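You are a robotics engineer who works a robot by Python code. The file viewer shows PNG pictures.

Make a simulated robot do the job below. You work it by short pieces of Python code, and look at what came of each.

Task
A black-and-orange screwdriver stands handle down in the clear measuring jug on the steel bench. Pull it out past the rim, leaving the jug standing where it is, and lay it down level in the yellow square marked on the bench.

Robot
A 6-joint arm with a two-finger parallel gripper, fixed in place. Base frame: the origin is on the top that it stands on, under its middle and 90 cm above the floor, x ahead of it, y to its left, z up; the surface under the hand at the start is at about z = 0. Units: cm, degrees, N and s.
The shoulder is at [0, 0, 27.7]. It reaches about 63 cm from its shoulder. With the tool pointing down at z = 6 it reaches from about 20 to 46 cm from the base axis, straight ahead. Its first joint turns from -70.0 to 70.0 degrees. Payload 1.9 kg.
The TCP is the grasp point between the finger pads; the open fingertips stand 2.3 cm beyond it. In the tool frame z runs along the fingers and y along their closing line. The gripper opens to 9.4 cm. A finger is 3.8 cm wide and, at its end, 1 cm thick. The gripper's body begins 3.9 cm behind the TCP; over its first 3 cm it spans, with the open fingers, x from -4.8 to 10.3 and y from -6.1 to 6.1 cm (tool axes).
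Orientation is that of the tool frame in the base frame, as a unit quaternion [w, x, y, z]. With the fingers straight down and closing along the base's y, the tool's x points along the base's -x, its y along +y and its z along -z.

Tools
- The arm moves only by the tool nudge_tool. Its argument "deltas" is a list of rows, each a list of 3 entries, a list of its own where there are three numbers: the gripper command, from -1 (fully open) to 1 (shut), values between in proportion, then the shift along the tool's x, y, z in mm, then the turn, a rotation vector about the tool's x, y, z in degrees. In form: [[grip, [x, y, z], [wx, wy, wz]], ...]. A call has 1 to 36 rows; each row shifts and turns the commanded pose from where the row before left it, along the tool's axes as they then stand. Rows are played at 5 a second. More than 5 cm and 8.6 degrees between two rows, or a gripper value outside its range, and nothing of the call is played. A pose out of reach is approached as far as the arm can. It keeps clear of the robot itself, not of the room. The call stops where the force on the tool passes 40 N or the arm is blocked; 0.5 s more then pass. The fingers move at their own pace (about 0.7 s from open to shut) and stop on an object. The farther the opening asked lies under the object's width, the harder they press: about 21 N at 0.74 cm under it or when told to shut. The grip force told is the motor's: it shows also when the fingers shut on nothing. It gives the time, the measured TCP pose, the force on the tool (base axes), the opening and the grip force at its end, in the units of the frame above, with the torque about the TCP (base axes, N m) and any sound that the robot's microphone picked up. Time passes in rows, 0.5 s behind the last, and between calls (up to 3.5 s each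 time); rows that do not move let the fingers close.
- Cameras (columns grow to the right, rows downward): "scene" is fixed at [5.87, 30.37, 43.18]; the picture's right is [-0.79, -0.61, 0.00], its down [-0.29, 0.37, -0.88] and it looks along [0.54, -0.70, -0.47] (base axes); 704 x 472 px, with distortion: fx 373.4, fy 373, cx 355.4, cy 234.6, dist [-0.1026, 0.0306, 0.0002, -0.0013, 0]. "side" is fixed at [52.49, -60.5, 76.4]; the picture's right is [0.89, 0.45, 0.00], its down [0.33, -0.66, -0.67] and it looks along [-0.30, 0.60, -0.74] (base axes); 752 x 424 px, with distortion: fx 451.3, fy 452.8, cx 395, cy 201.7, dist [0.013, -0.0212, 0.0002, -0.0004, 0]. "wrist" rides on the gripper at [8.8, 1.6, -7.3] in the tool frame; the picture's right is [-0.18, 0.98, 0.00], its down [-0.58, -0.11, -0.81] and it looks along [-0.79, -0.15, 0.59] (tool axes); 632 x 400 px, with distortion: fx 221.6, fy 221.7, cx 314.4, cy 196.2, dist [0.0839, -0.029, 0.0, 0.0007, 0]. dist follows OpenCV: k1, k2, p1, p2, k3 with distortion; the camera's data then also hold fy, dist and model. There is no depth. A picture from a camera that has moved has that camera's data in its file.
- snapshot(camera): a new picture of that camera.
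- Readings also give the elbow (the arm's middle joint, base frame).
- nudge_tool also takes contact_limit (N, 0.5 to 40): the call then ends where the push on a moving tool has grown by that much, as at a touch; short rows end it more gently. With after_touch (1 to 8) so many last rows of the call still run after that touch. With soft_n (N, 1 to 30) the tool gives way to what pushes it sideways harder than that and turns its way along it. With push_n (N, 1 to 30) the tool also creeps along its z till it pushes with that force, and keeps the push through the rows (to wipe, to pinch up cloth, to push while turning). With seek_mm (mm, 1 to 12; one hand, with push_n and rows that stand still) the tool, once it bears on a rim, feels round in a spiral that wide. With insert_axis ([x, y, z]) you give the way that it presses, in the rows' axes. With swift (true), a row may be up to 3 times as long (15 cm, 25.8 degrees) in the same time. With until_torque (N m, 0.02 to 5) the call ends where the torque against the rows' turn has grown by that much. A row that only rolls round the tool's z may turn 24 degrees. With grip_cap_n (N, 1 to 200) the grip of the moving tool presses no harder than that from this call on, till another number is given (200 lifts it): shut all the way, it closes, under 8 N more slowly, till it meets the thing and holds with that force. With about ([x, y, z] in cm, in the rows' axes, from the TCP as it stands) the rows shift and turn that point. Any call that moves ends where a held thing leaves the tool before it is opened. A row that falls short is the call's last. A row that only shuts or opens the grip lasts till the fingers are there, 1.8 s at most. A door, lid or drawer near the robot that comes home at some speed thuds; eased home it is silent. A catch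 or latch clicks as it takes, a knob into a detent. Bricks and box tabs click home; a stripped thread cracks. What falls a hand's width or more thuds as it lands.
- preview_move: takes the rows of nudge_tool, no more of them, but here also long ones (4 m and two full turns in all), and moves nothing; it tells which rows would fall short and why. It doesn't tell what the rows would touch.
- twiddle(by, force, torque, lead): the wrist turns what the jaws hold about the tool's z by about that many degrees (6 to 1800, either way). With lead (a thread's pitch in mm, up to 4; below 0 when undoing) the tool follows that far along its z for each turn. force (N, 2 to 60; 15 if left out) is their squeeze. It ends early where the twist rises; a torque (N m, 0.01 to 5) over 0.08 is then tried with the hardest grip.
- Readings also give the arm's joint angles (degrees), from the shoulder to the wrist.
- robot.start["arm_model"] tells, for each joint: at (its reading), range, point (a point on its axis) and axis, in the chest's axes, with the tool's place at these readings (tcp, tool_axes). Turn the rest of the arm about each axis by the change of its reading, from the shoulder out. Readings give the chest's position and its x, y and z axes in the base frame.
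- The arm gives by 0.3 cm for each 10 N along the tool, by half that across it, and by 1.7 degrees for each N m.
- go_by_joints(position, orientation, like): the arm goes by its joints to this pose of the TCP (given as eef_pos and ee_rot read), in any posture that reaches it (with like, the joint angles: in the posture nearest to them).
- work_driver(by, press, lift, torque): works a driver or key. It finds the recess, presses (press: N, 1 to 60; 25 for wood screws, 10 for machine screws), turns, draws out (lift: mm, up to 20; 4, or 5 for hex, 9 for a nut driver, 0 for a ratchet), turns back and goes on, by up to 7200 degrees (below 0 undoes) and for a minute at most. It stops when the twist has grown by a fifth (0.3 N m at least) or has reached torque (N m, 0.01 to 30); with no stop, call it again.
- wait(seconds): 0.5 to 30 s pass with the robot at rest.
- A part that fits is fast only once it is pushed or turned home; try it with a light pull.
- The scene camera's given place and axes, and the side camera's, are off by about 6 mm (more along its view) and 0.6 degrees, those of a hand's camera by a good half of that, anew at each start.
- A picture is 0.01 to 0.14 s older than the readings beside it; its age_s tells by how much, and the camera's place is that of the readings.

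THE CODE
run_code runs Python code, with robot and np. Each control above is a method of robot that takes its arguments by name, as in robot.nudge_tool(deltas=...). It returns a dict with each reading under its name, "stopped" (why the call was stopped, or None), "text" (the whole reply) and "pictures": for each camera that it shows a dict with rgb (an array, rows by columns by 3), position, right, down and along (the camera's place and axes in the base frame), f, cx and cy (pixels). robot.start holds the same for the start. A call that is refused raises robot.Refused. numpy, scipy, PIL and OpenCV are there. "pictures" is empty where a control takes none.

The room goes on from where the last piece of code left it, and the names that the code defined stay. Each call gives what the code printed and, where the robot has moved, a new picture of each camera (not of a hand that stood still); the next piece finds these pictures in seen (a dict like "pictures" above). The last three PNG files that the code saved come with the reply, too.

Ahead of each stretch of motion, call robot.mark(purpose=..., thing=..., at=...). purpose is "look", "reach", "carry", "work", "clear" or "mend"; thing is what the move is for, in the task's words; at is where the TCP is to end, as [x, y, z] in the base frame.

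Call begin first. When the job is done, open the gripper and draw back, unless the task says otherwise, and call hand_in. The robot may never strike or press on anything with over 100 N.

Request:
begin()

```text
The code runs in /workdir/runs/start0.
t: 0.0
eef_pos: [22.34, -24.03, 33.62]
ee_rot: [0.0, -0.001, 1.0, 0.0]
ft_force: [-0.4, 0.0, -0.1]
wrist_torque: [-0.01, -0.01, 0.01]
opening: 9.42
gripper_force: 0.0
joint angles: [47.1, 23.2, 0.0, 73.8, -30.7, 99.9, -77.8]
elbow: [8.4, -8.98, 50.19]
chest position: [-0.0, 0.04, 27.69]
chest axes: [[1.0, 0.0004, 0.0], [-0.0004, 1.0, 0.0], [0.0, 0.0, 1.0]]
at 0 s; pictures: scene, wrist, side
```

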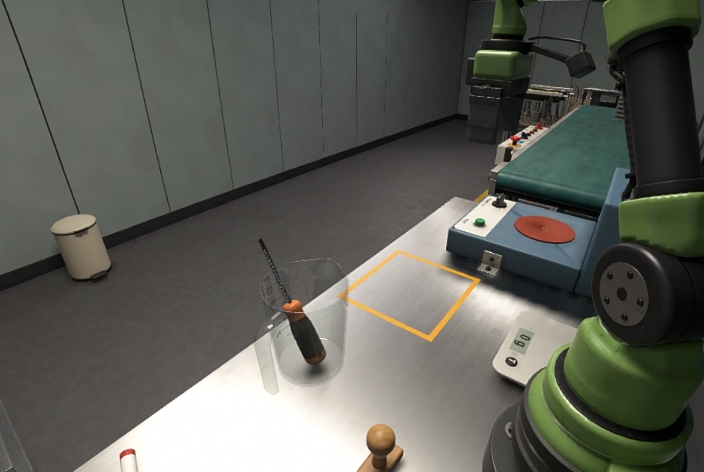

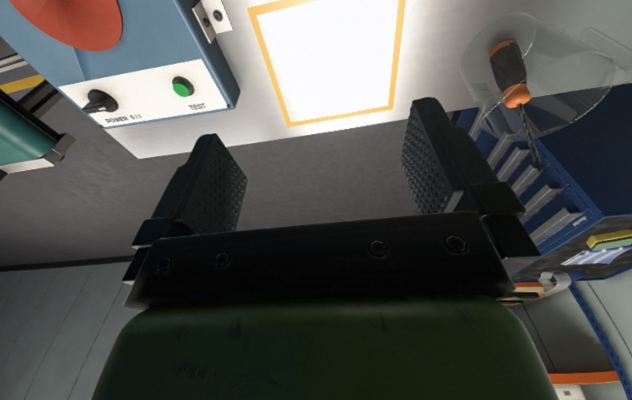

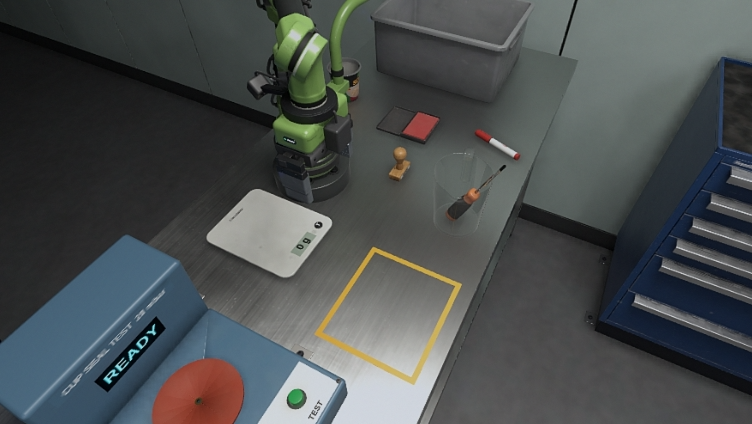

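```python
import cv2
from PIL import Image
st=robot.start
print({k:(v if k not in('pictures','text') else None) for k,v in st.items()})
P=st['pictures']
for c in P:
    print(c,{k:v for k,v in P[c].items() if k!='rgb'})
def crop(p,x0,y0,x1,y1,s,name,grid=None):
    im=Image.fromarray(p['rgb']).crop((x0,y0,x1,y1)).resize(((x1-x0)*s,(y1-y0)*s),Image.BICUBIC)
    im.save(name)
crop(P['scene'],230,220,370,410,6,'a.png')
crop(P['side'],415,135,525,245,9,'b.png')
crop(P['wrist'],450,0,632,180,6,'c.png')
```

```text
{'stopped': None, 'text': None, 't': 0.0, 'eef_pos': [22.34, -24.03, 33.62], 'ee_rot': [0.0, -0.001, 1.0, 0.0], 'ft_force': [-0.4, 0.0, -0.1], 'wrist_torque': [-0.01, -0.01, 0.01], 'opening': 9.42, 'gripper_force': 0.0, 'joint angles': [47.1, 23.2, 0.0, 73.8, -30.7, 99.9, -77.8], 'elbow': [8.4, -8.98, 50.19], 'chest position': [-0.0, 0.04, 27.69], 'chest axes': [[1.0, 0.0004, 0.0], [-0.0004, 1.0, 0.0], [0.0, 0.0, 1.0]], 'pictures': None, 'arm_model': {'at': [47.05, 23.21, 0.0, 73.77, -30.73, 99.86, -77.79], 'range': [[-68.0, 68.0], [-84.0, 118.0], [0.0, 0.0], [2.0, 147.0], [-164.0, 164.0], [-164.0, 164.0], [-172.0, 172.0]], 'point': [[0.0, 0.0, -10.7], [0.0, 0.0, 0.0], [2.08, -2.23, 7.1], [8.44, -9.07, 22.72], [13.02, -13.99, 24.35], [22.33, -23.99, 22.67], [22.33, -23.99, 16.67]], 'axis': [[0.0, 0.0, -1.0], [0.732, 0.6813, 0.0], [0.0, 0.0, 0.0], [0.732, 0.6813, 0.0], [0.6763, -0.7266, -0.1216], [0.8464, 0.1831, -0.5001], [0.0001, -0.0001, -1.0]], 'slides': [False, False, False, False, False, False, False], 'tcp': [22.33, -23.99, 5.97], 'tool_axes': [[-1.0, -0.0001, -0.0001], [-0.0001, 1.0, -0.0001], [0.0001, -0.0001, -1.0]]}}
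scene {'position': array([ 5.87, 30.37, 43.18]), 'right': array([-0.7921, -0.6104,  0.    ]), 'down': array([-0.2882,  0.374 , -0.8815]), 'along': array([ 0.5381, -0.6982, -0.4722]), 'f': 373.4, 'cx': 355.4, 'cy': 234.6, 'fy': 373.0, 'dist': array([-0.1026,  0.0306,  0.0002, -0.0013,  0.    ]), 'model': 'radial', 'age_s': 0.03}
wrist {'position': array([ 13.58, -22.4 ,  40.94]), 'right': array([ 0.1841,  0.9829, -0.0018]), 'down': array([ 0.5811, -0.1074,  0.8067]), 'along': array([ 0.7928, -0.1495, -0.5909]), 'f': 221.6, 'cx': 314.4, 'cy': 196.2, 'fy': 221.7, 'dist': array([ 0.0839, -0.029 ,  0.    ,  0.0007,  0.    ]), 'model': 'radial', 'age_s': 0.053}
side {'position': array([ 52.49, -60.5 ,  76.4 ]), 'right': array([0.8924, 0.4512, 0.    ]), 'down': array([ 0.3346, -0.6616, -0.671 ]), 'along': array([-0.3028,  0.5988, -0.7414]), 'f': 451.3, 'cx': 395.0, 'cy': 201.7, 'fy': 452.8, 'dist': array([ 0.013 , -0.0212,  0.0002, -0.0004,  0.    ]), 'model': 'radial', 'age_s': 0.079}
at 0 s; pictures: a.png, b.png, c.png
```

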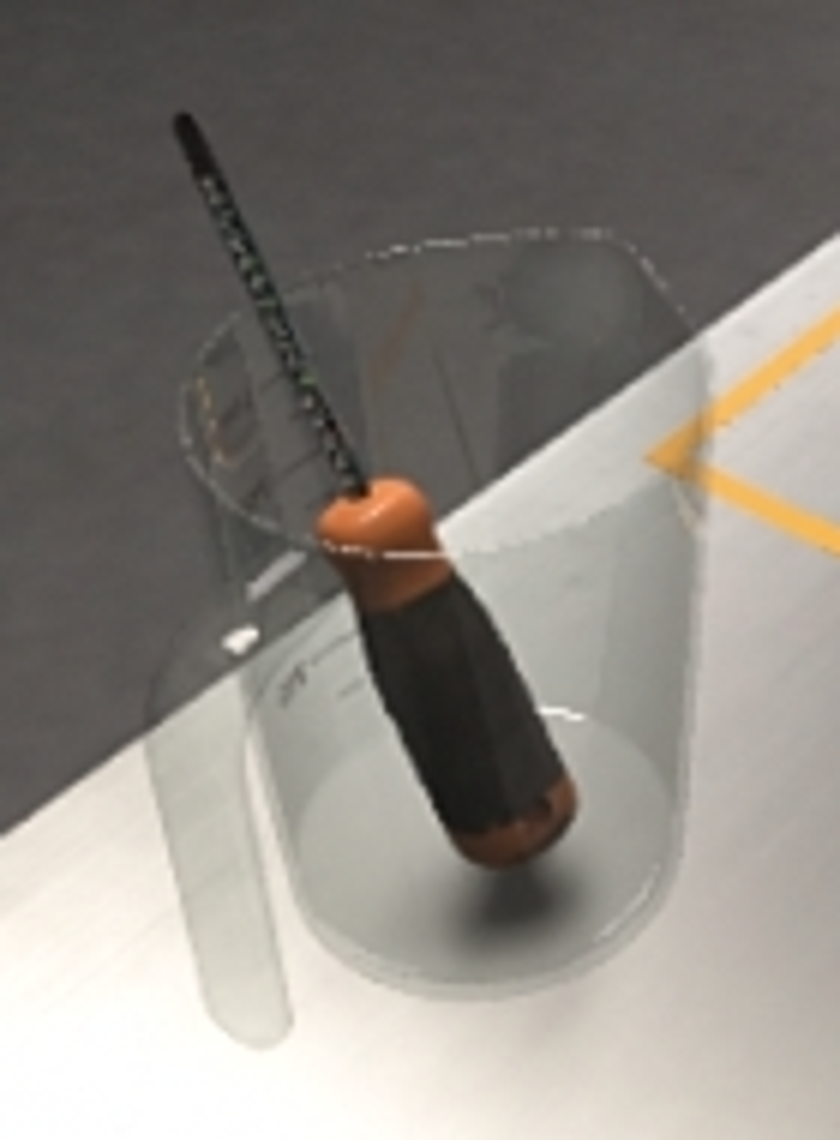

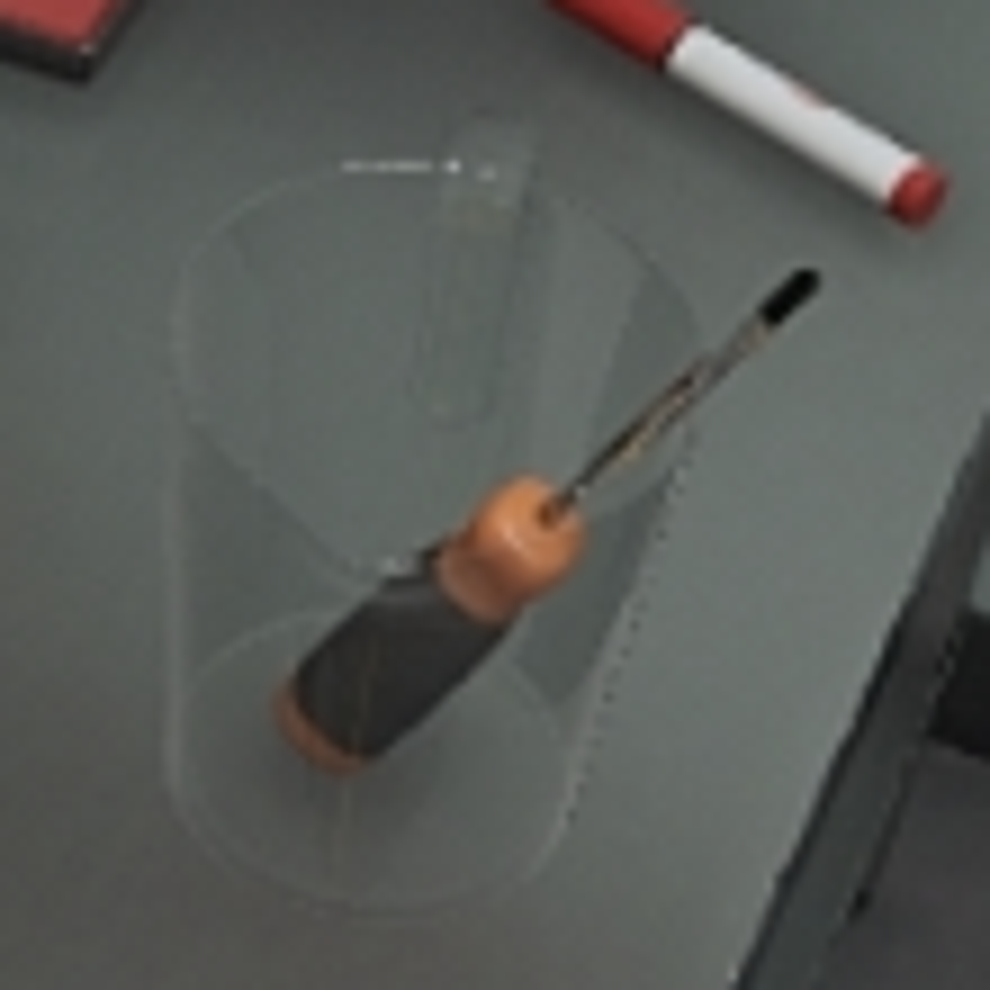

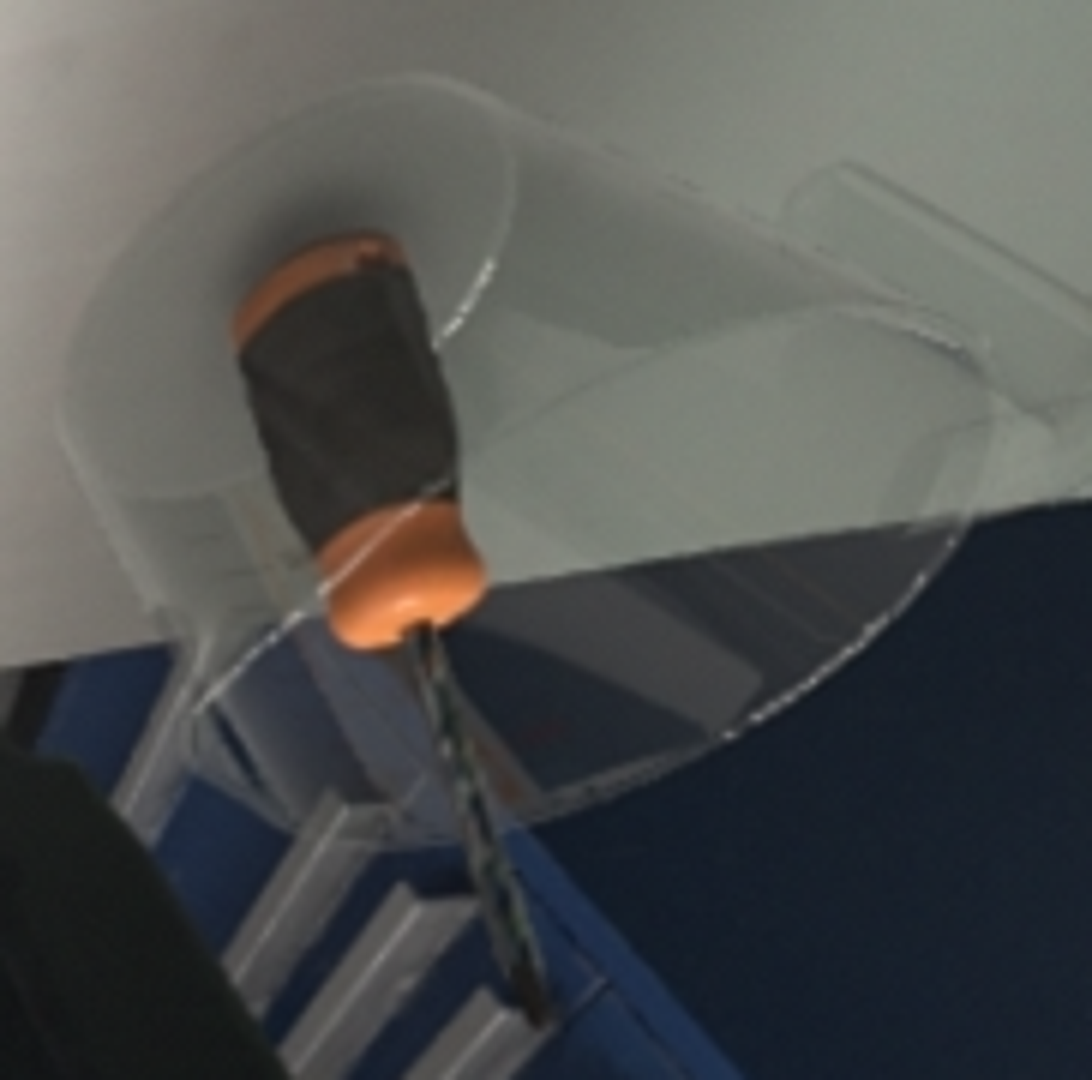

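```python
crop(P['scene'],330,240,490,350,7,'a.png')
crop(P['side'],305,235,475,395,6,'b.png')
crop(P['wrist'],235,0,420,140,6,'c.png')
```

```text
at 0 s; pictures: a.png, b.png, c.png
```

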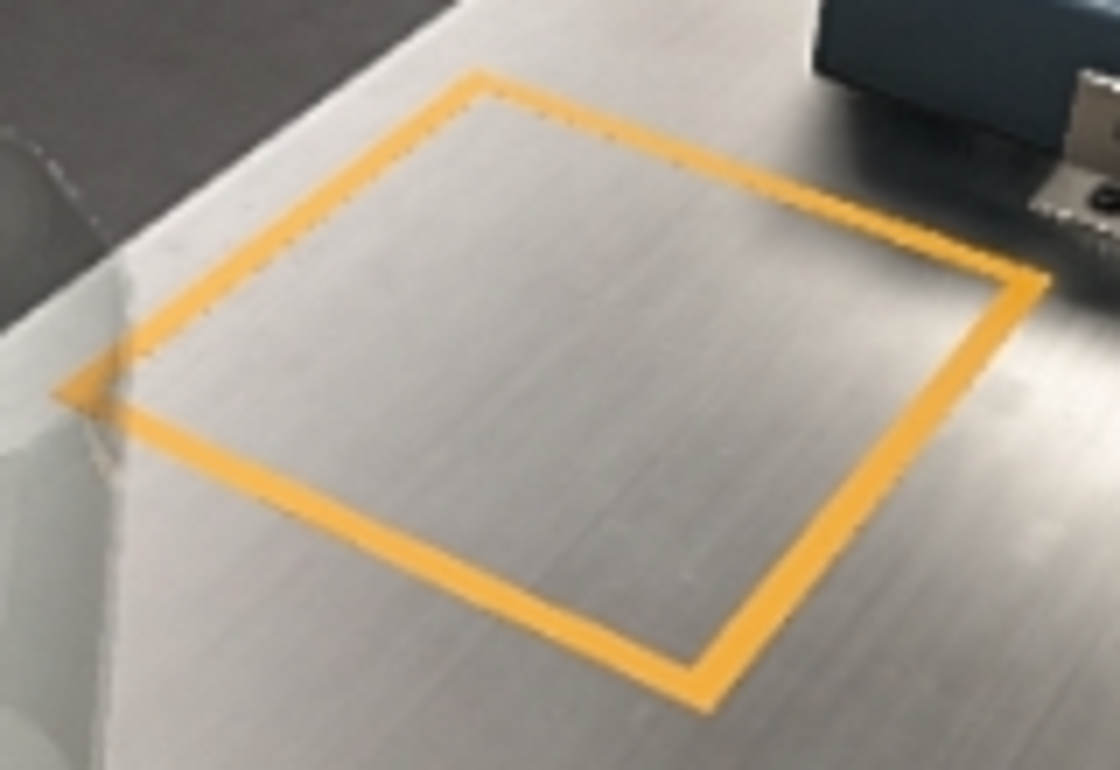

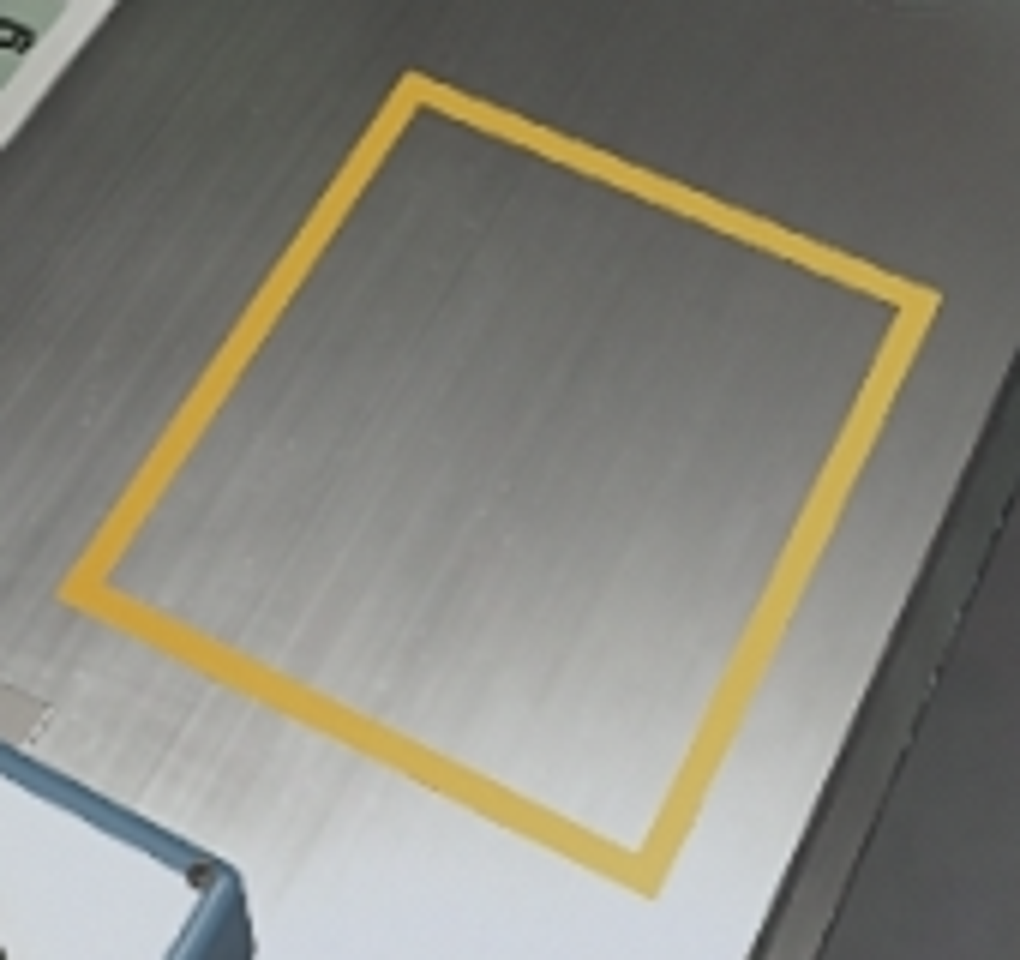

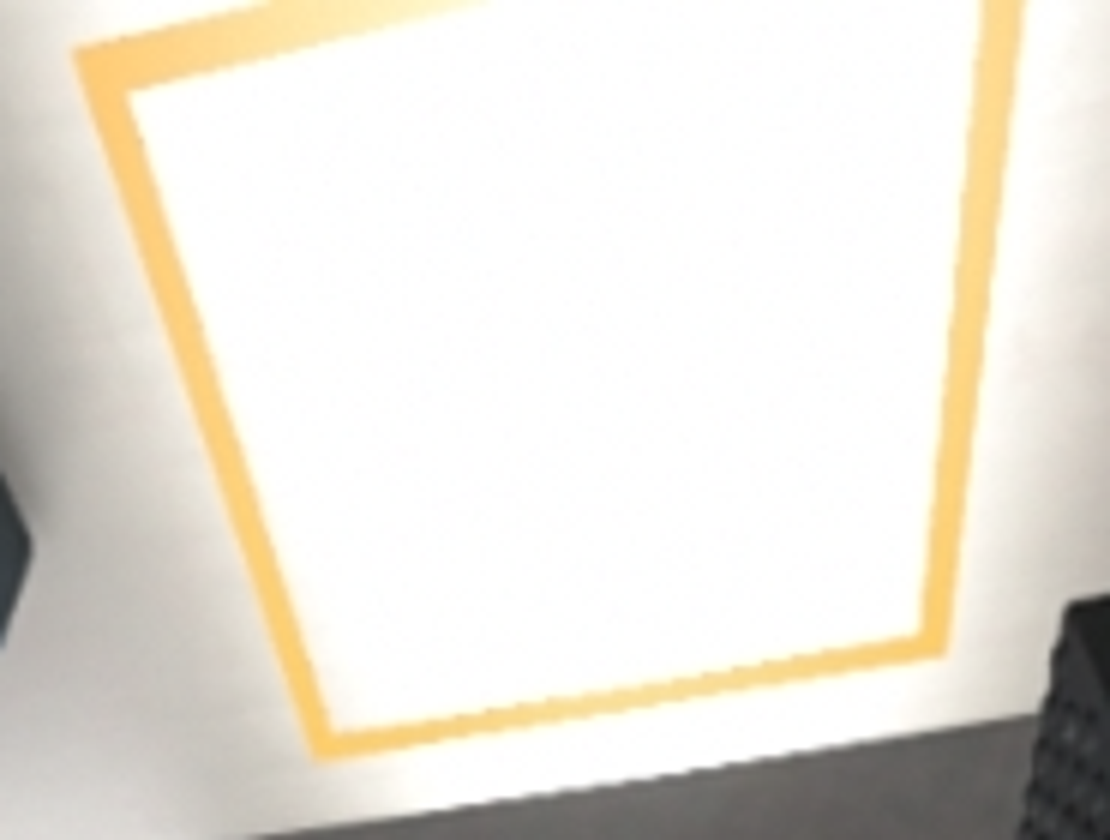

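```python
from scipy.spatial.transform import Rotation as R, Slerp
from scipy.optimize import least_squares
np.set_printoptions(precision=2,suppress=True)
def K(p): return np.array([[p['f'],0,p['cx']],[0,p['fy'],p['cy']],[0,0,1]])
def Rc(p): return np.array([p['right'],p['down'],p['along']]).T
def ray(p,uv):
    n=cv2.undistortPointsIter(np.array([[uv]],float),K(p),np.array(p['dist']),None,None,(3,100,1e-9))[0,0] if hasattr(cv2,'undistortPointsIter') else cv2.undistortPoints(np.array([[uv]],float),K(p),np.array(p['dist']))[0,0]
    d=Rc(p)@np.array([n[0],n[1],1]); return np.array(p['position']),d/np.linalg.norm(d)
def proj(p,X):
    X=np.atleast_2d(X).astype(float); Y=(X-p['position'])@Rc(p)
    return cv2.projectPoints(Y,np.zeros(3),np.zeros(3),K(p),np.array(p['dist']))[0][:,0]
def onz(p,uv,z=0):
    o,d=ray(p,uv); return o+d*(z-o[2])/d[2]
def tri(obs):
    A=np.zeros((3,3));b=np.zeros(3)
    for p,uv in obs:
        o,d=ray(p,uv);M=np.eye(3)-np.outer(d,d);A+=M;b+=M@o
    X=np.linalg.solve(A,b); return X,[proj(p,X)[0]-uv for p,uv in obs]
def px(x0,y0,s,u,v): return np.array([x0+u/s-.5,y0+v/s-.5])
O={
'A':{'scene':px(330,240,7,710,715),'side':px(305,235,6,409,68)},
'B':{'scene':px(330,240,7,48,395),'side':px(305,235,6,943,293),'wrist':px(235,0,6,947,657)},
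'C':{'scene':px(330,240,7,476,67),'side':px(305,235,6,656,900),'wrist':px(235,0,6,316,765)},
'D':{'scene':px(330,240,7,1055,277),'side':px(305,235,6,55,597),'wrist':px(235,0,6,70,49)},
'tip':{'scene':px(230,220,6,181,113),'side':px(415,135,9,817,270),'wrist':px(450,0,6,541,1026)},
'jun':{'scene':px(230,220,6,359,494),'side':px(415,135,9,547,517),'wrist':px(450,0,6,419,628)},
}
for k,o in O.items():
    print(k,*tri([(P[c],uv) for c,uv in o.items()]))
    if k in 'ABCD': print('   ',[onz(P[c],uv) for c,uv in o.items()])
```

```text
A [ 22.95 -12.     0.1 ] [array([1.28, 0.11]), array([0.97, 0.05])]
    [array([ 23.17, -11.99,   0.  ]), array([ 22.72, -12.01,   0.  ])]
B [ 42.69 -11.92  -0.13] [array([1.17, 1.26]), array([ 0.3 , -0.34]), array([-0.18,  1.51])]
    [array([ 43.  , -11.96,   0.  ]), array([ 42.68, -12.1 ,   0.  ]), array([ 42.27, -11.95,   0.  ])]
C [ 42.76 -33.9   -0.12] [array([1.69, 0.82]), array([0.99, 0.13]), array([0.6 , 1.24])]
    [array([ 43.16, -33.8 ,   0.  ]), array([ 42.62, -34.  ,  -0.  ]), array([ 42.35, -33.9 ,   0.  ])]
D [ 22.8  -33.95  -0.07] [array([2.94, 0.92]), array([0.9 , 0.07]), array([1.67, 4.15])]
    [array([ 23.38, -33.79,   0.  ]), array([ 22.67, -34.04,   0.  ]), array([ 22.32, -33.96,   0.  ])]
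tip [42.94  3.54 18.97] [array([-0.46,  0.86]), array([-0.55, -0.8 ]), array([-1.9 ,  0.82])]
jun [38.53  3.13  9.95] [array([0.41, 1.52]), array([-0.19, -1.04]), array([-2.2 ,  1.79])]
at 0 s; pictures: none, as the robot has not moved
```

```python
def adj(p,d):
    q=dict(p); Rm=R.from_rotvec(np.radians(d[3:6])).as_matrix()
    M=Rc(p)@Rm
    q['position']=np.array(p['position'])+Rc(p)@d[:3]; q['right'],q['down'],q['along']=M.T
    return q
cams=['scene','side','wrist']; keys=list(O)
X0=np.array([tri([(P[c],uv) for c,uv in O[k].items()])[0] for k in keys])
def res(x):
    r=[];Q={c:adj(P[c],x[6*i:6*i+6]) for i,c in enumerate(cams)}
    X=x[18:].reshape(-1,3)
    for k,Xk in zip(keys,X):
        for c,uv in O[k].items(): r+=list((proj(Q[c],Xk)[0]-uv)/(0.4 if k in 'ABCD' else 0.7))
        if k in 'ABCD': r.append((Xk[2]-0.03)/0.1)
    for i,c in enumerate(cams):
        s=0.55 if c=='wrist' else 1
        r+=list(x[6*i:6*i+6]/(s*np.array([.35,.35,.6,.35,.35,.35])))
    return np.array(r)
s=least_squares(res,np.r_[np.zeros(18),X0.ravel()])
print(s.cost,s.x[:18].reshape(3,6)); XX=dict(zip(keys,s.x[18:].reshape(-1,3)));print(XX)
D={c:s.x[6*i:6*i+6] for i,c in enumerate(cams)}
Q={c:adj(P[c],D[c]) for c in cams}
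ax=XX['tip']-XX['jun'];print(np.linalg.norm(ax));ax/=np.linalg.norm(ax);print(ax,np.degrees(np.arccos(ax[2])))
# rim
rim={'scene':[px(230,220,6,*p) for p in [(183,420),(200,480),(260,525),(330,547),(420,555),(500,547),(600,517),(200,360),(235,320),(370,256)]],
'side':[px(415,135,9,*p) for p in [(345,167),(400,166),(260,195),(200,255),(177,330),(185,410),(600,215),(680,300),(695,430),(680,485)]],
'wrist':[px(450,0,6,*p) for p in [(850,308),(900,320),(950,345),(990,420),(955,535),(920,580),(860,645),(760,715),(730,735),(600,798),(700,335),(560,398)]]}
def rr(x):
    r=[]
    for c in rim:
        for uv in rim[c]:
            r.append(np.linalg.norm(onz(Q[c],uv,x[2])[:2]-x[:2])-x[3])
    return r
s2=least_squares(rr,[36,3,14,5.5]);print(s2.x,np.array(s2.fun))
def over(p,box,s,pts,name,lines=()):
    x0,y0,x1,y1=box
    im=np.array(Image.fromarray(p['rgb']).crop(box).resize(((x1-x0)*s,(y1-y0)*s),Image.BICUBIC))
    for u in proj(p,np.array(pts)):
        cv2.circle(im,(int((u[0]+.5-x0)*s),int((u[1]+.5-y0)*s)),2,(255,0,0),-1)
    Image.fromarray(im).save(name)
cx,cy,cz,cr=s2.x
pts=[[cx+cr*np.cos(t),cy+cr*np.sin(t),cz] for t in np.linspace(0,6.28,40)]+[XX['tip']-ax*t for t in range(0,23)]
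over(Q['scene'],(230,220,370,410),6,pts,'a.png');over(Q['side'],(415,135,525,245),9,pts,'b.png');over(Q['wrist'],(450,0,632,180),6,pts,'c.png')
```

```text
2.7310900675241996 [[ 0.11 -0.03 -0.72 -0.07  0.34  0.  ]
 [-0.07 -0.    0.17  0.06 -0.1  -0.17]
 [-0.01  0.02  0.3  -0.03 -0.02 -0.01]]
{'A': array([ 22.48, -12.  ,   0.02]), 'B': array([ 42.42, -12.04,   0.02]), 'C': array([ 42.44, -33.92,   0.06]), 'D': array([ 22.55, -34.  ,   0.03]), 'tip': array([42.75,  3.33, 19.04]), 'jun': array([38.33,  2.99, 10.01])}
10.05726112281267
[0.44 0.03 0.9 ] 26.121173429579958
[35.4   2.6  14.34  5.91] [-0.12  0.04  0.04  0.   -0.02 -0.02  0.03 -0.14 -0.14 -0.13  0.07 -0.11
  0.1  -0.09 -0.15  0.16 -0.14 -0.31 -0.1   0.39  0.   -0.09 -0.11 -0.02
  0.12  0.11  0.23  0.1   0.14  0.07  0.03  0.02]
at 0 s; pictures: a.png, b.png, c.png
```

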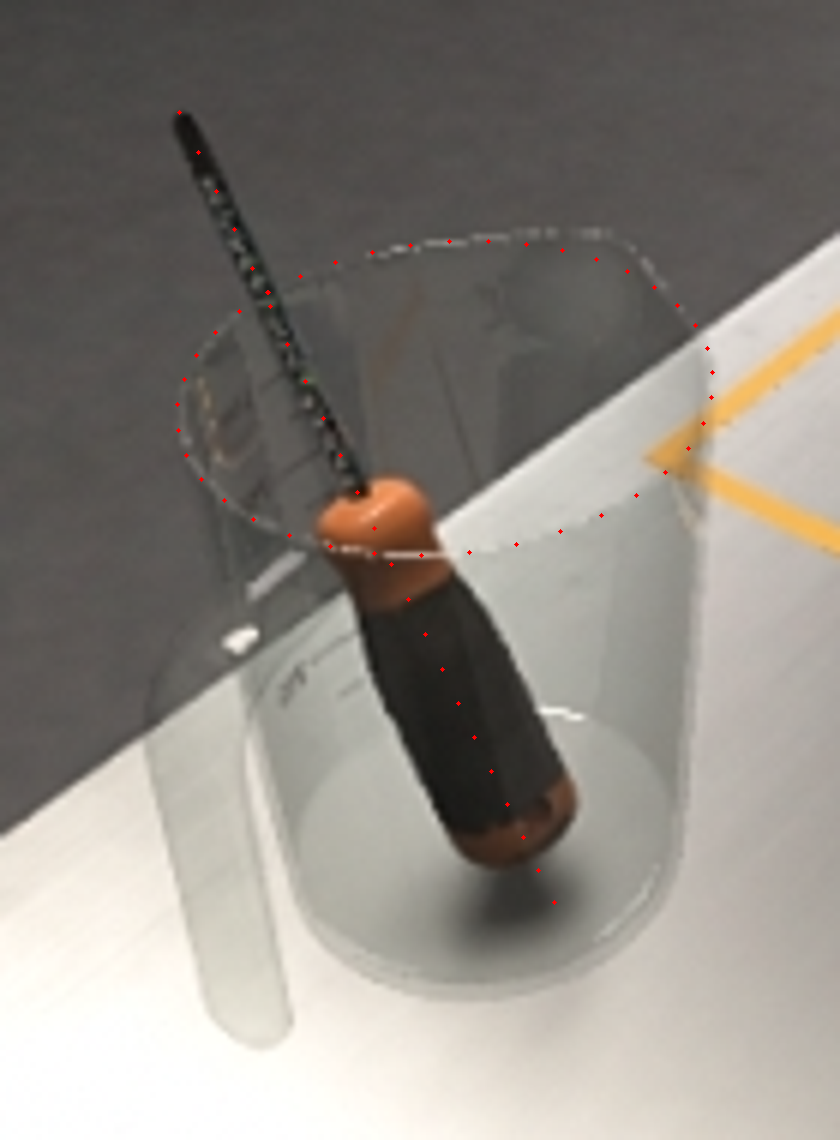

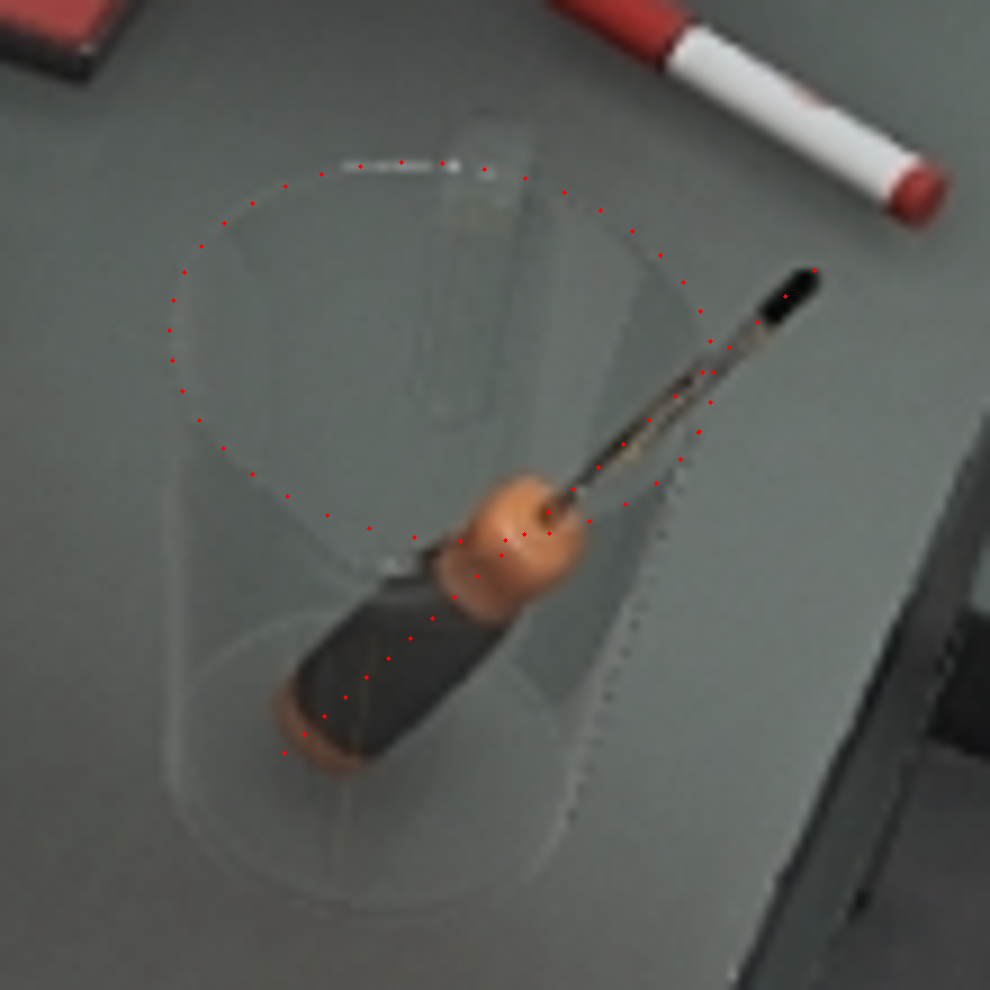

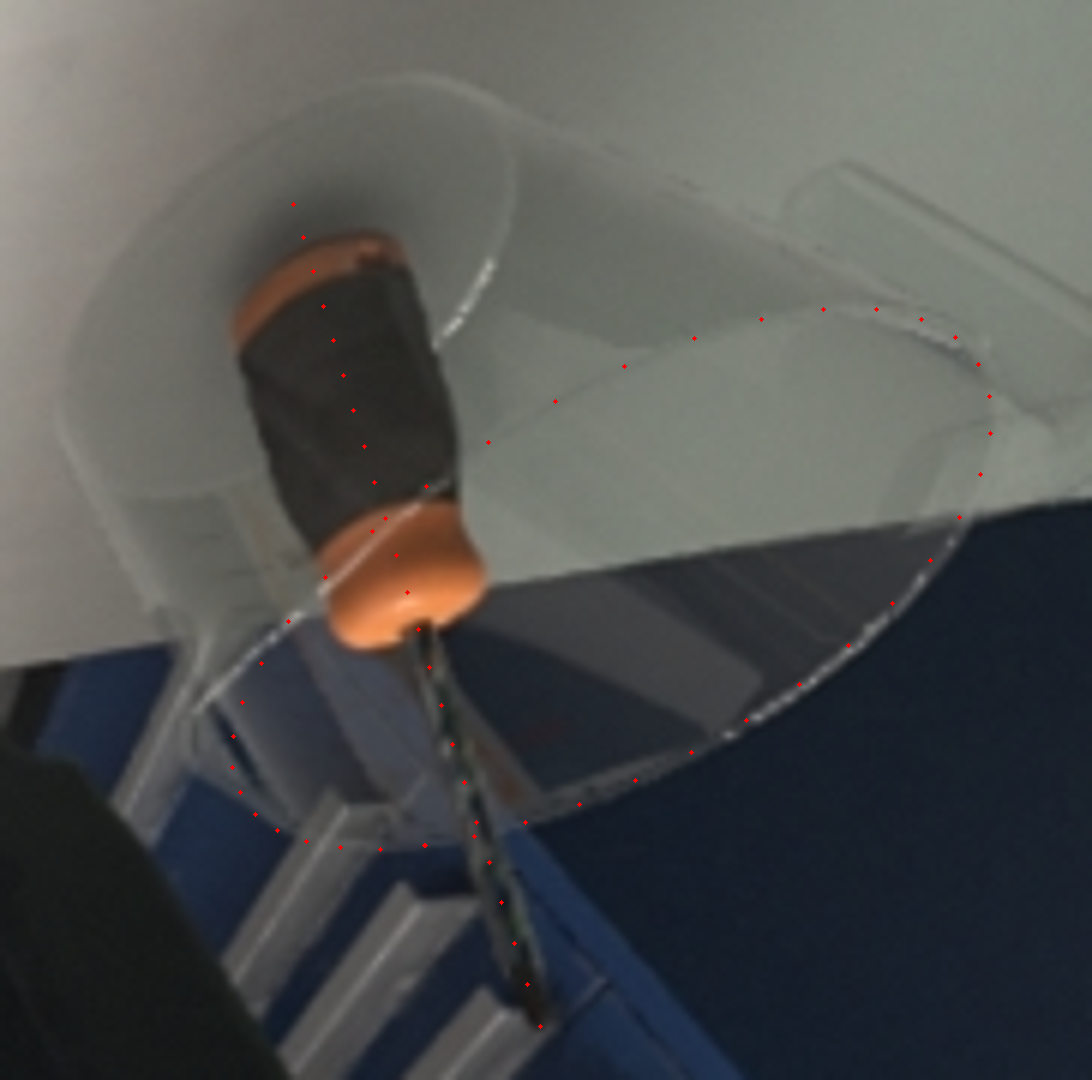

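```python
def rot(q): return R.from_quat([q[1],q[2],q[3],q[0]])
p0=np.array(st['eef_pos']);R0=rot(st['ee_rot'])
def gam(p,g=0.5):
    q=dict(p);q['rgb']=(255*(p['rgb']/255.)**g).astype(np.uint8);return q
fp=[[x,y,z] for x in(-1.9,0,1.9) for y in(-4.7,4.7) for z in (2.3,0,-2,-3.9)]
bp=[[x,y,z] for x in(-4.8,10.3) for y in(-6.1,6.1) for z in (-3.9,-6.9)]
W=p0+R0.apply(fp+bp)
over(gam(Q['wrist']),(100,70,560,330),3,W[:len(fp)],'a.png')
over(gam(Q['side']),(235,40,375,220),6,W,'b.png')
over(gam(Q['scene']),(450,0,620,160),7,W,'c.png')
```

```text
at 0 s; pictures: a.png, b.png, c.png
```

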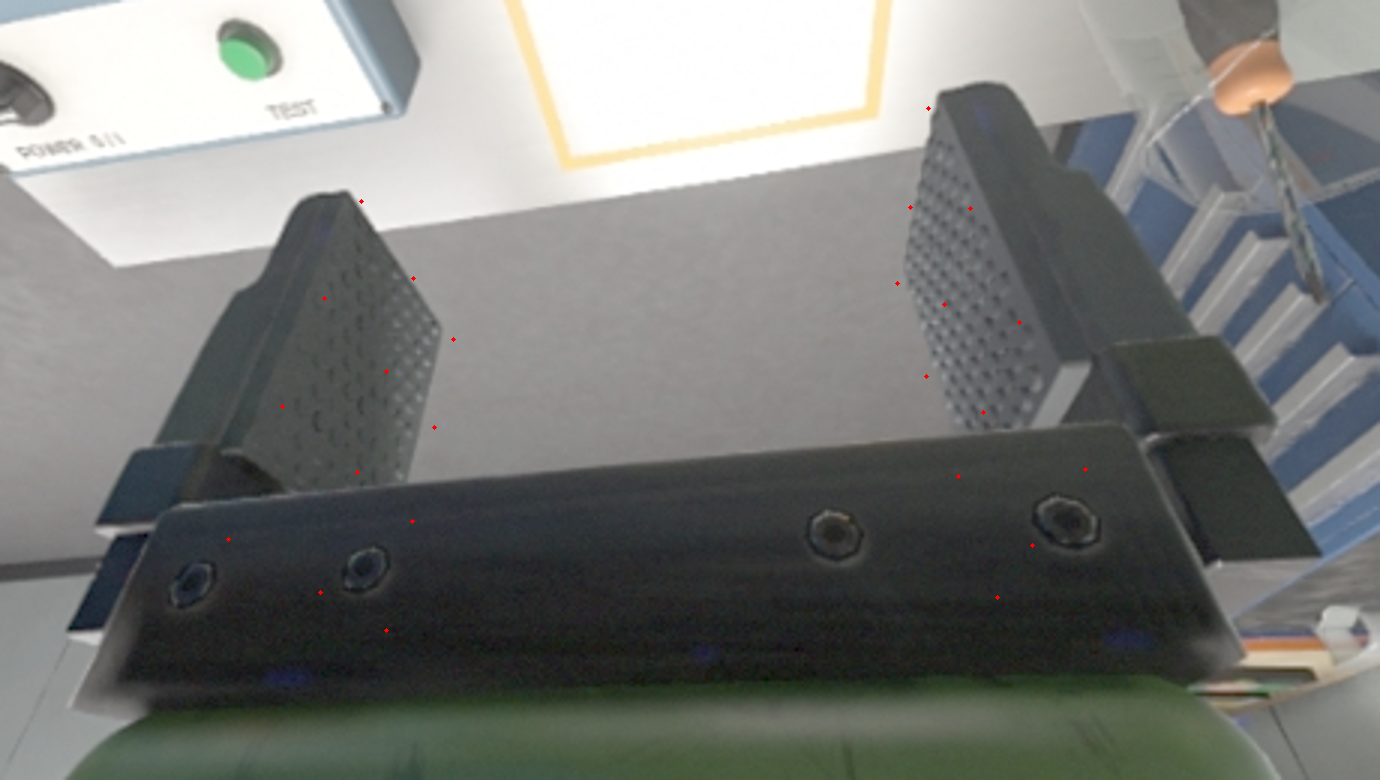

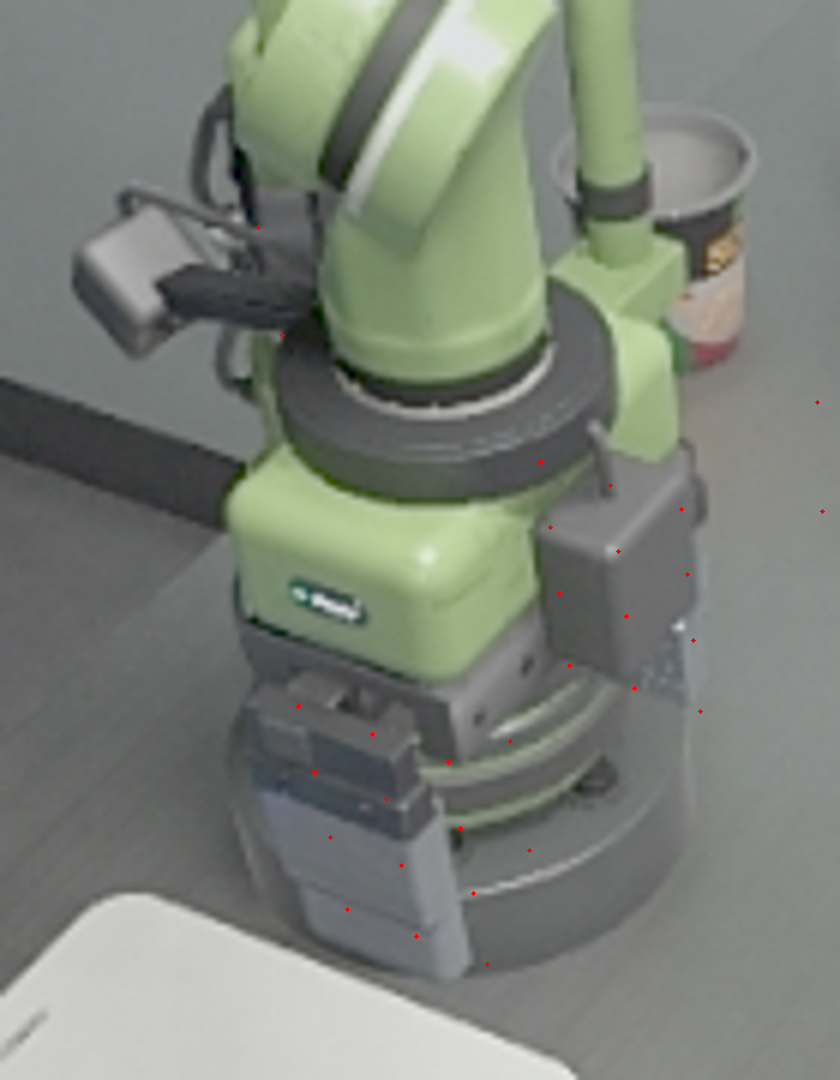

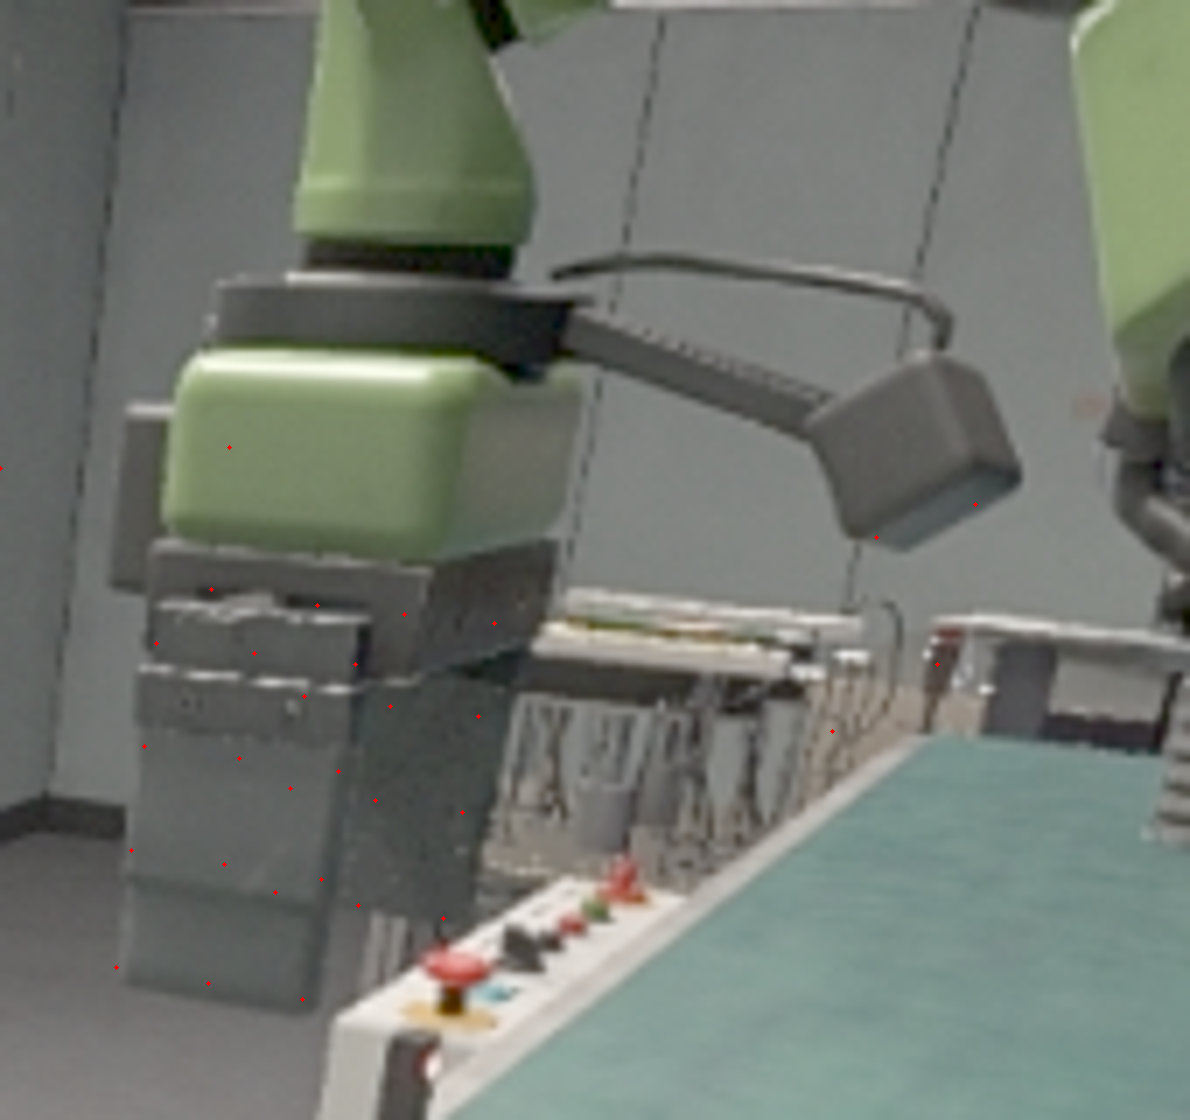

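```python
def onpl(p,uv,i,v):
    o,d=ray(p,uv); return o+d*(v-o[i])/d[i]
tl=lambda X:R0.inv().apply(X-p0)
for uv in [(615,555),(693,460),(622,685),(680,370),(690,265),(650,190)]:
    print(uv,tl(onpl(Q['side'],px(235,40,6,*uv),0,27.14)))
for uv in [(905,552),(1022,475),(850,540),(810,420),(960,355)]:
    print('cam',tl(onpl(Q['scene'],px(450,0,7,*uv),1,-24.03+1.6)))
am=st['arm_model'];CH=np.array(st['chest position'])
AX=np.array(am['axis']);PT=np.array(am['point']);q0=np.array(am['at']);RG=np.array(am['range'])
idx=[0,1,3,4,5,6]
def fk(q):
    p=np.array(am['tcp']);M=R.from_matrix(np.array(am['tool_axes']).T)
    for j,i in reversed(list(enumerate(idx))):
        r=R.from_rotvec(AX[i]/np.linalg.norm(AX[i])*np.radians(q[j]-q0[i]))
        p=PT[i]+r.apply(p-PT[i]);M=r*M
    return p+CH,M
def ik(p,M,qi):
    def f(q):
        a,b=fk(q);return np.r_[a-p,(b*M.inv()).as_rotvec()*20]
    s=least_squares(f,np.clip(qi,RG[idx,0]+.01,RG[idx,1]-.01),bounds=(RG[idx,0],RG[idx,1]),max_nfev=40);return s.x,np.linalg.norm(s.fun)
tip=XX['tip']
e1=np.array([0,0,-1.])+ax*ax[2];e1/=np.linalg.norm(e1); e2=np.cross(ax,e1)
print(e1,e2)
def grasp(al,ph,s=2.2,d=1.15):
    al,ph=np.radians([al,ph]);n=np.cos(ph)*e1+np.sin(ph)*e2
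    z=np.sin(al)*n-np.cos(al)*ax;x=np.sin(al)*ax+np.cos(al)*n;y=np.cross(z,x)
    return tip-s*ax-z*(2.3-d),R.from_matrix(np.array([x,y,z]).T)
sp=tri([(Q['scene'],px(230,220,6,615,236)),(Q['side'],px(415,135,9,380,585)),(Q['wrist'],px(450,0,6,190,735))]);print('spout',sp)
rimpts=np.array([[cx+cr*np.cos(t),cy+cr*np.sin(t),cz] for t in np.linspace(0,6.28,90)]+[sp[0]])
```

```text
(615, 555) [-4.8  -2.02 -8.5 ]
(693, 460) [-4.8   1.02 -8.76]
(622, 685) [-4.8  -2.31 -5.32]
(680, 370) [ -4.8    0.85 -11.05]
(690, 265) [ -4.8    1.52 -13.05]
(650, 190) [ -4.8    0.41 -15.28]
cam [10.2   1.62 -6.42]
cam [11.72  1.62 -7.8 ]
cam [ 9.28  1.62 -6.54]
cam [ 8.23  1.62 -8.42]
cam [10.35  1.62 -9.58]
[ 0.9   0.07 -0.44] [-0.08  1.   -0.  ]
spout (array([36.68, -4.34, 14.29]), [array([-1.3 , -0.13]), array([-0.4 , -1.25]), array([-2.59, -0.5 ])])
at 0 s; pictures: none, as the robot has not moved
```

```python
def boxes(w):
    h=w/2
    return {'f+':([-1.9,h,-3.9],[1.9,h+1.4,2.3]),'f-':([-1.9,-h-1.4,-3.9],[1.9,-h,2.3]),
    'rail':([-2.7,-5,-5.8],[2.7,5,-3.9]),'body':([-3.3,-5,-9.5],[3.3,5,-5.5]),'box':([-4.9,-2.5,-9],[-2,2.5,-4.6]),
    'ring':([-6,-4.5,-17],[4.5,4.5,-9]),'cam':([7.5,-0.5,-10],[11.8,3.7,-6.2])}
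def clear(p,M,w,pts=rimpts):
    L=M.inv().apply(pts-p);o={}
    for k,(a,b) in boxes(w).items():
        o[k]=np.linalg.norm(np.maximum(0,np.maximum(a-L,L-b)),axis=1).min()
    return o
ctr=np.mean([XX[k] for k in 'ABCD'],0);print(ctr)
def place(al,yaw,s=2.2,d=1.15,h=1.75,off=0):
    al,yaw=np.radians([al,yaw]);a=np.array([np.cos(yaw),np.sin(yaw),0]);n=np.array([0,0,-1.])
    z=np.sin(al)*n-np.cos(al)*a;x=np.sin(al)*a+np.cos(al)*n;y=np.cross(z,x)
    t=np.array([ctr[0],ctr[1],h])+a*(10.15+off)
    return t-s*a-z*(2.3-d),R.from_matrix(np.array([x,y,z]).T)
def sols(p,M):
    out=[]
    for j4 in(-120,-40,40,120):
        for j5 in(-70,70):
            q,e=ik(p,M,[10,40,100,j4,j5,40])
            if e<.05 and not any(np.abs(q-o).max()<2 for o in out): out.append(q.round(0))
    return out
for al in(80,85,90):
    print(al,'place',sols(*place(al,48)))
    for ph in(0,30,45,60):
        p,M=grasp(al,ph);print('  ',ph,p,{k:round(v,1) for k,v in clear(p,M,3).items()},sols(p,M),sols(p+[-.6,0,17],M))
```

```text
[ 32.47 -22.99   0.03]
80 place [array([ 20.,  78.,  53., -28.,  62., 102.])]
   0 [40.85  3.19 17.74] {'f+': np.float64(0.7), 'f-': np.float64(0.7), 'rail': np.float64(3.6), 'body': np.float64(4.0), 'box': np.float64(3.7), 'ring': np.float64(3.9), 'cam': np.float64(13.1)} [array([  -4.,   40.,  120.,   10.,  -40., -170.])] []
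   30 [41.03  2.63 17.68] {'f+': np.float64(0.8), 'f-': np.float64(0.9), 'rail': np.float64(2.5), 'body': np.float64(2.9), 'box': np.float64(1.4), 'ring': np.float64(3.2), 'cam': np.float64(12.4)} [array([  12.,   46.,  109.,  -56.,  -53., -123.]), array([ 12.,  46., 109.,  96.,  53.,  29.])] [array([ 12.,  21.,  98., -95., -52., -70.]), array([12., 21., 98., 58., 52., 82.])]
   45 [41.21  2.41 17.6 ] {'f+': np.float64(0.8), 'f-': np.float64(1.2), 'rail': np.float64(2.2), 'body': np.float64(2.6), 'box': np.float64(0.7), 'ring': np.float64(3.2), 'cam': np.float64(12.2)} [array([  17.,   53.,   96.,  -72.,  -68., -105.]), array([17., 53., 96., 70., 68., 37.])] [array([ 17.,  29.,  87., -88., -76., -66.]), array([17., 29., 87., 49., 76., 72.])]
   60 [41.44  2.25 17.49] {'f+': np.float64(0.9), 'f-': np.float64(1.6), 'rail': np.float64(2.0), 'body': np.float64(2.4), 'box': np.float64(0.6), 'ring': np.float64(3.0), 'cam': np.float64(12.1)} [array([ 19.,  62.,  79., -79., -87., -89.]), array([19., 62., 79., 50., 87., 40.])] [array([ 19.,  40.,  72., -80., -99., -56.]), array([19., 40., 72., 39., 99., 63.])]
85 place [array([ 22.,  76.,  57., -21.,  57.,  99.])]
   0 [40.8   3.18 17.66] {'f+': np.float64(0.8), 'f-': np.float64(0.8), 'rail': np.float64(3.1), 'body': np.float64(3.4), 'box': np.float64(3.3), 'ring': np.float64(2.8), 'cam': np.float64(13.0)} [array([  -4.,   42.,  123.,   13.,  -51., -167.])] []
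   30 [40.98  2.62 17.59] {'f+': np.float64(0.8), 'f-': np.float64(0.9), 'rail': np.float64(2.0), 'body': np.float64(2.2), 'box': np.float64(1.0), 'ring': np.float64(2.3), 'cam': np.float64(12.2)} [array([  13.,   48.,  112.,  -47.,  -60., -129.]), array([ 13.,  48., 112., 101.,  60.,  19.])] [array([ 13.,  20., 102., -84., -52., -82.]), array([ 13.,  20., 102.,  69.,  52.,  71.])]
   45 [41.16  2.4  17.51] {'f+': np.float64(0.9), 'f-': np.float64(1.2), 'rail': np.float64(1.7), 'body': np.float64(1.9), 'box': np.float64(0.2), 'ring': np.float64(2.3), 'cam': np.float64(11.9)} [array([  17.,   54.,   99.,  -65.,  -72., -110.]), array([17., 54., 99., 75., 72., 29.])] [array([ 18.,  29.,  92., -81., -75., -73.]), array([18., 29., 92., 57., 75., 65.])]
   60 [41.39  2.23 17.41] {'f+': np.float64(0.9), 'f-': np.float64(1.5), 'rail': np.float64(1.5), 'body': np.float64(1.8), 'box': np.float64(0.0), 'ring': np.float64(2.5), 'cam': np.float64(11.8)} [array([ 20.,  63.,  81., -73., -90., -93.]), array([20., 63., 81., 54., 90., 34.])] [array([ 20.,  39.,  77., -75., -98., -62.]), array([20., 39., 77., 45., 98., 59.])]
90 place [array([ 24.,  75.,  61., -14.,  52.,  94.])]
   0 [40.75  3.18 17.57] {'f+': np.float64(0.8), 'f-': np.float64(0.9), 'rail': np.float64(2.6), 'body': np.float64(2.8), 'box': np.float64(2.6), 'ring': np.float64(1.8), 'cam': np.float64(12.7)} [array([  -4.,   44.,  125.,   17.,  -62., -163.]), array([ -4.,  44., 125., 163.,  62., -17.])] []
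   30 [40.93  2.62 17.5 ] {'f+': np.float64(0.8), 'f-': np.float64(0.9), 'rail': np.float64(1.5), 'body': np.float64(1.6), 'box': np.float64(0.6), 'ring': np.float64(1.3), 'cam': np.float64(11.8)} [array([  13.,   50.,  113.,  -39.,  -68., -132.]), array([ 13.,  50., 113., 104.,  68.,  11.])] [array([ 14.,  20., 107., -72., -53., -92.]), array([ 14.,  20., 107.,  79.,  53.,  59.])]
   45 [41.12  2.39 17.42] {'f+': np.float64(0.8), 'f-': np.float64(1.1), 'rail': np.float64(1.2), 'body': np.float64(1.3), 'box': np.float64(0.0), 'ring': np.float64(1.4), 'cam': np.float64(11.5)} [array([  18.,   56.,  100.,  -58.,  -77., -114.]), array([ 18.,  56., 100.,  78.,  78.,  22.])] [array([ 18.,  29.,  96., -74., -76., -80.]), array([18., 29., 96., 64., 76., 57.])]
   60 [41.34  2.23 17.32] {'f+': np.float64(0.9), 'f-': np.float64(1.5), 'rail': np.float64(1.0), 'body': np.float64(1.1), 'box': np.float64(0.0), 'ring': np.float64(2.0), 'cam': np.float64(11.4)} [array([ 20.,  64.,  83., -67., -93., -96.]), array([20., 64., 83., 58., 93., 29.])] [array([ 20.,  39.,  82., -70., -98., -67.]), array([20., 39., 82., 50., 98., 54.])]
at 0 s; pictures: none, as the robot has not moved
```

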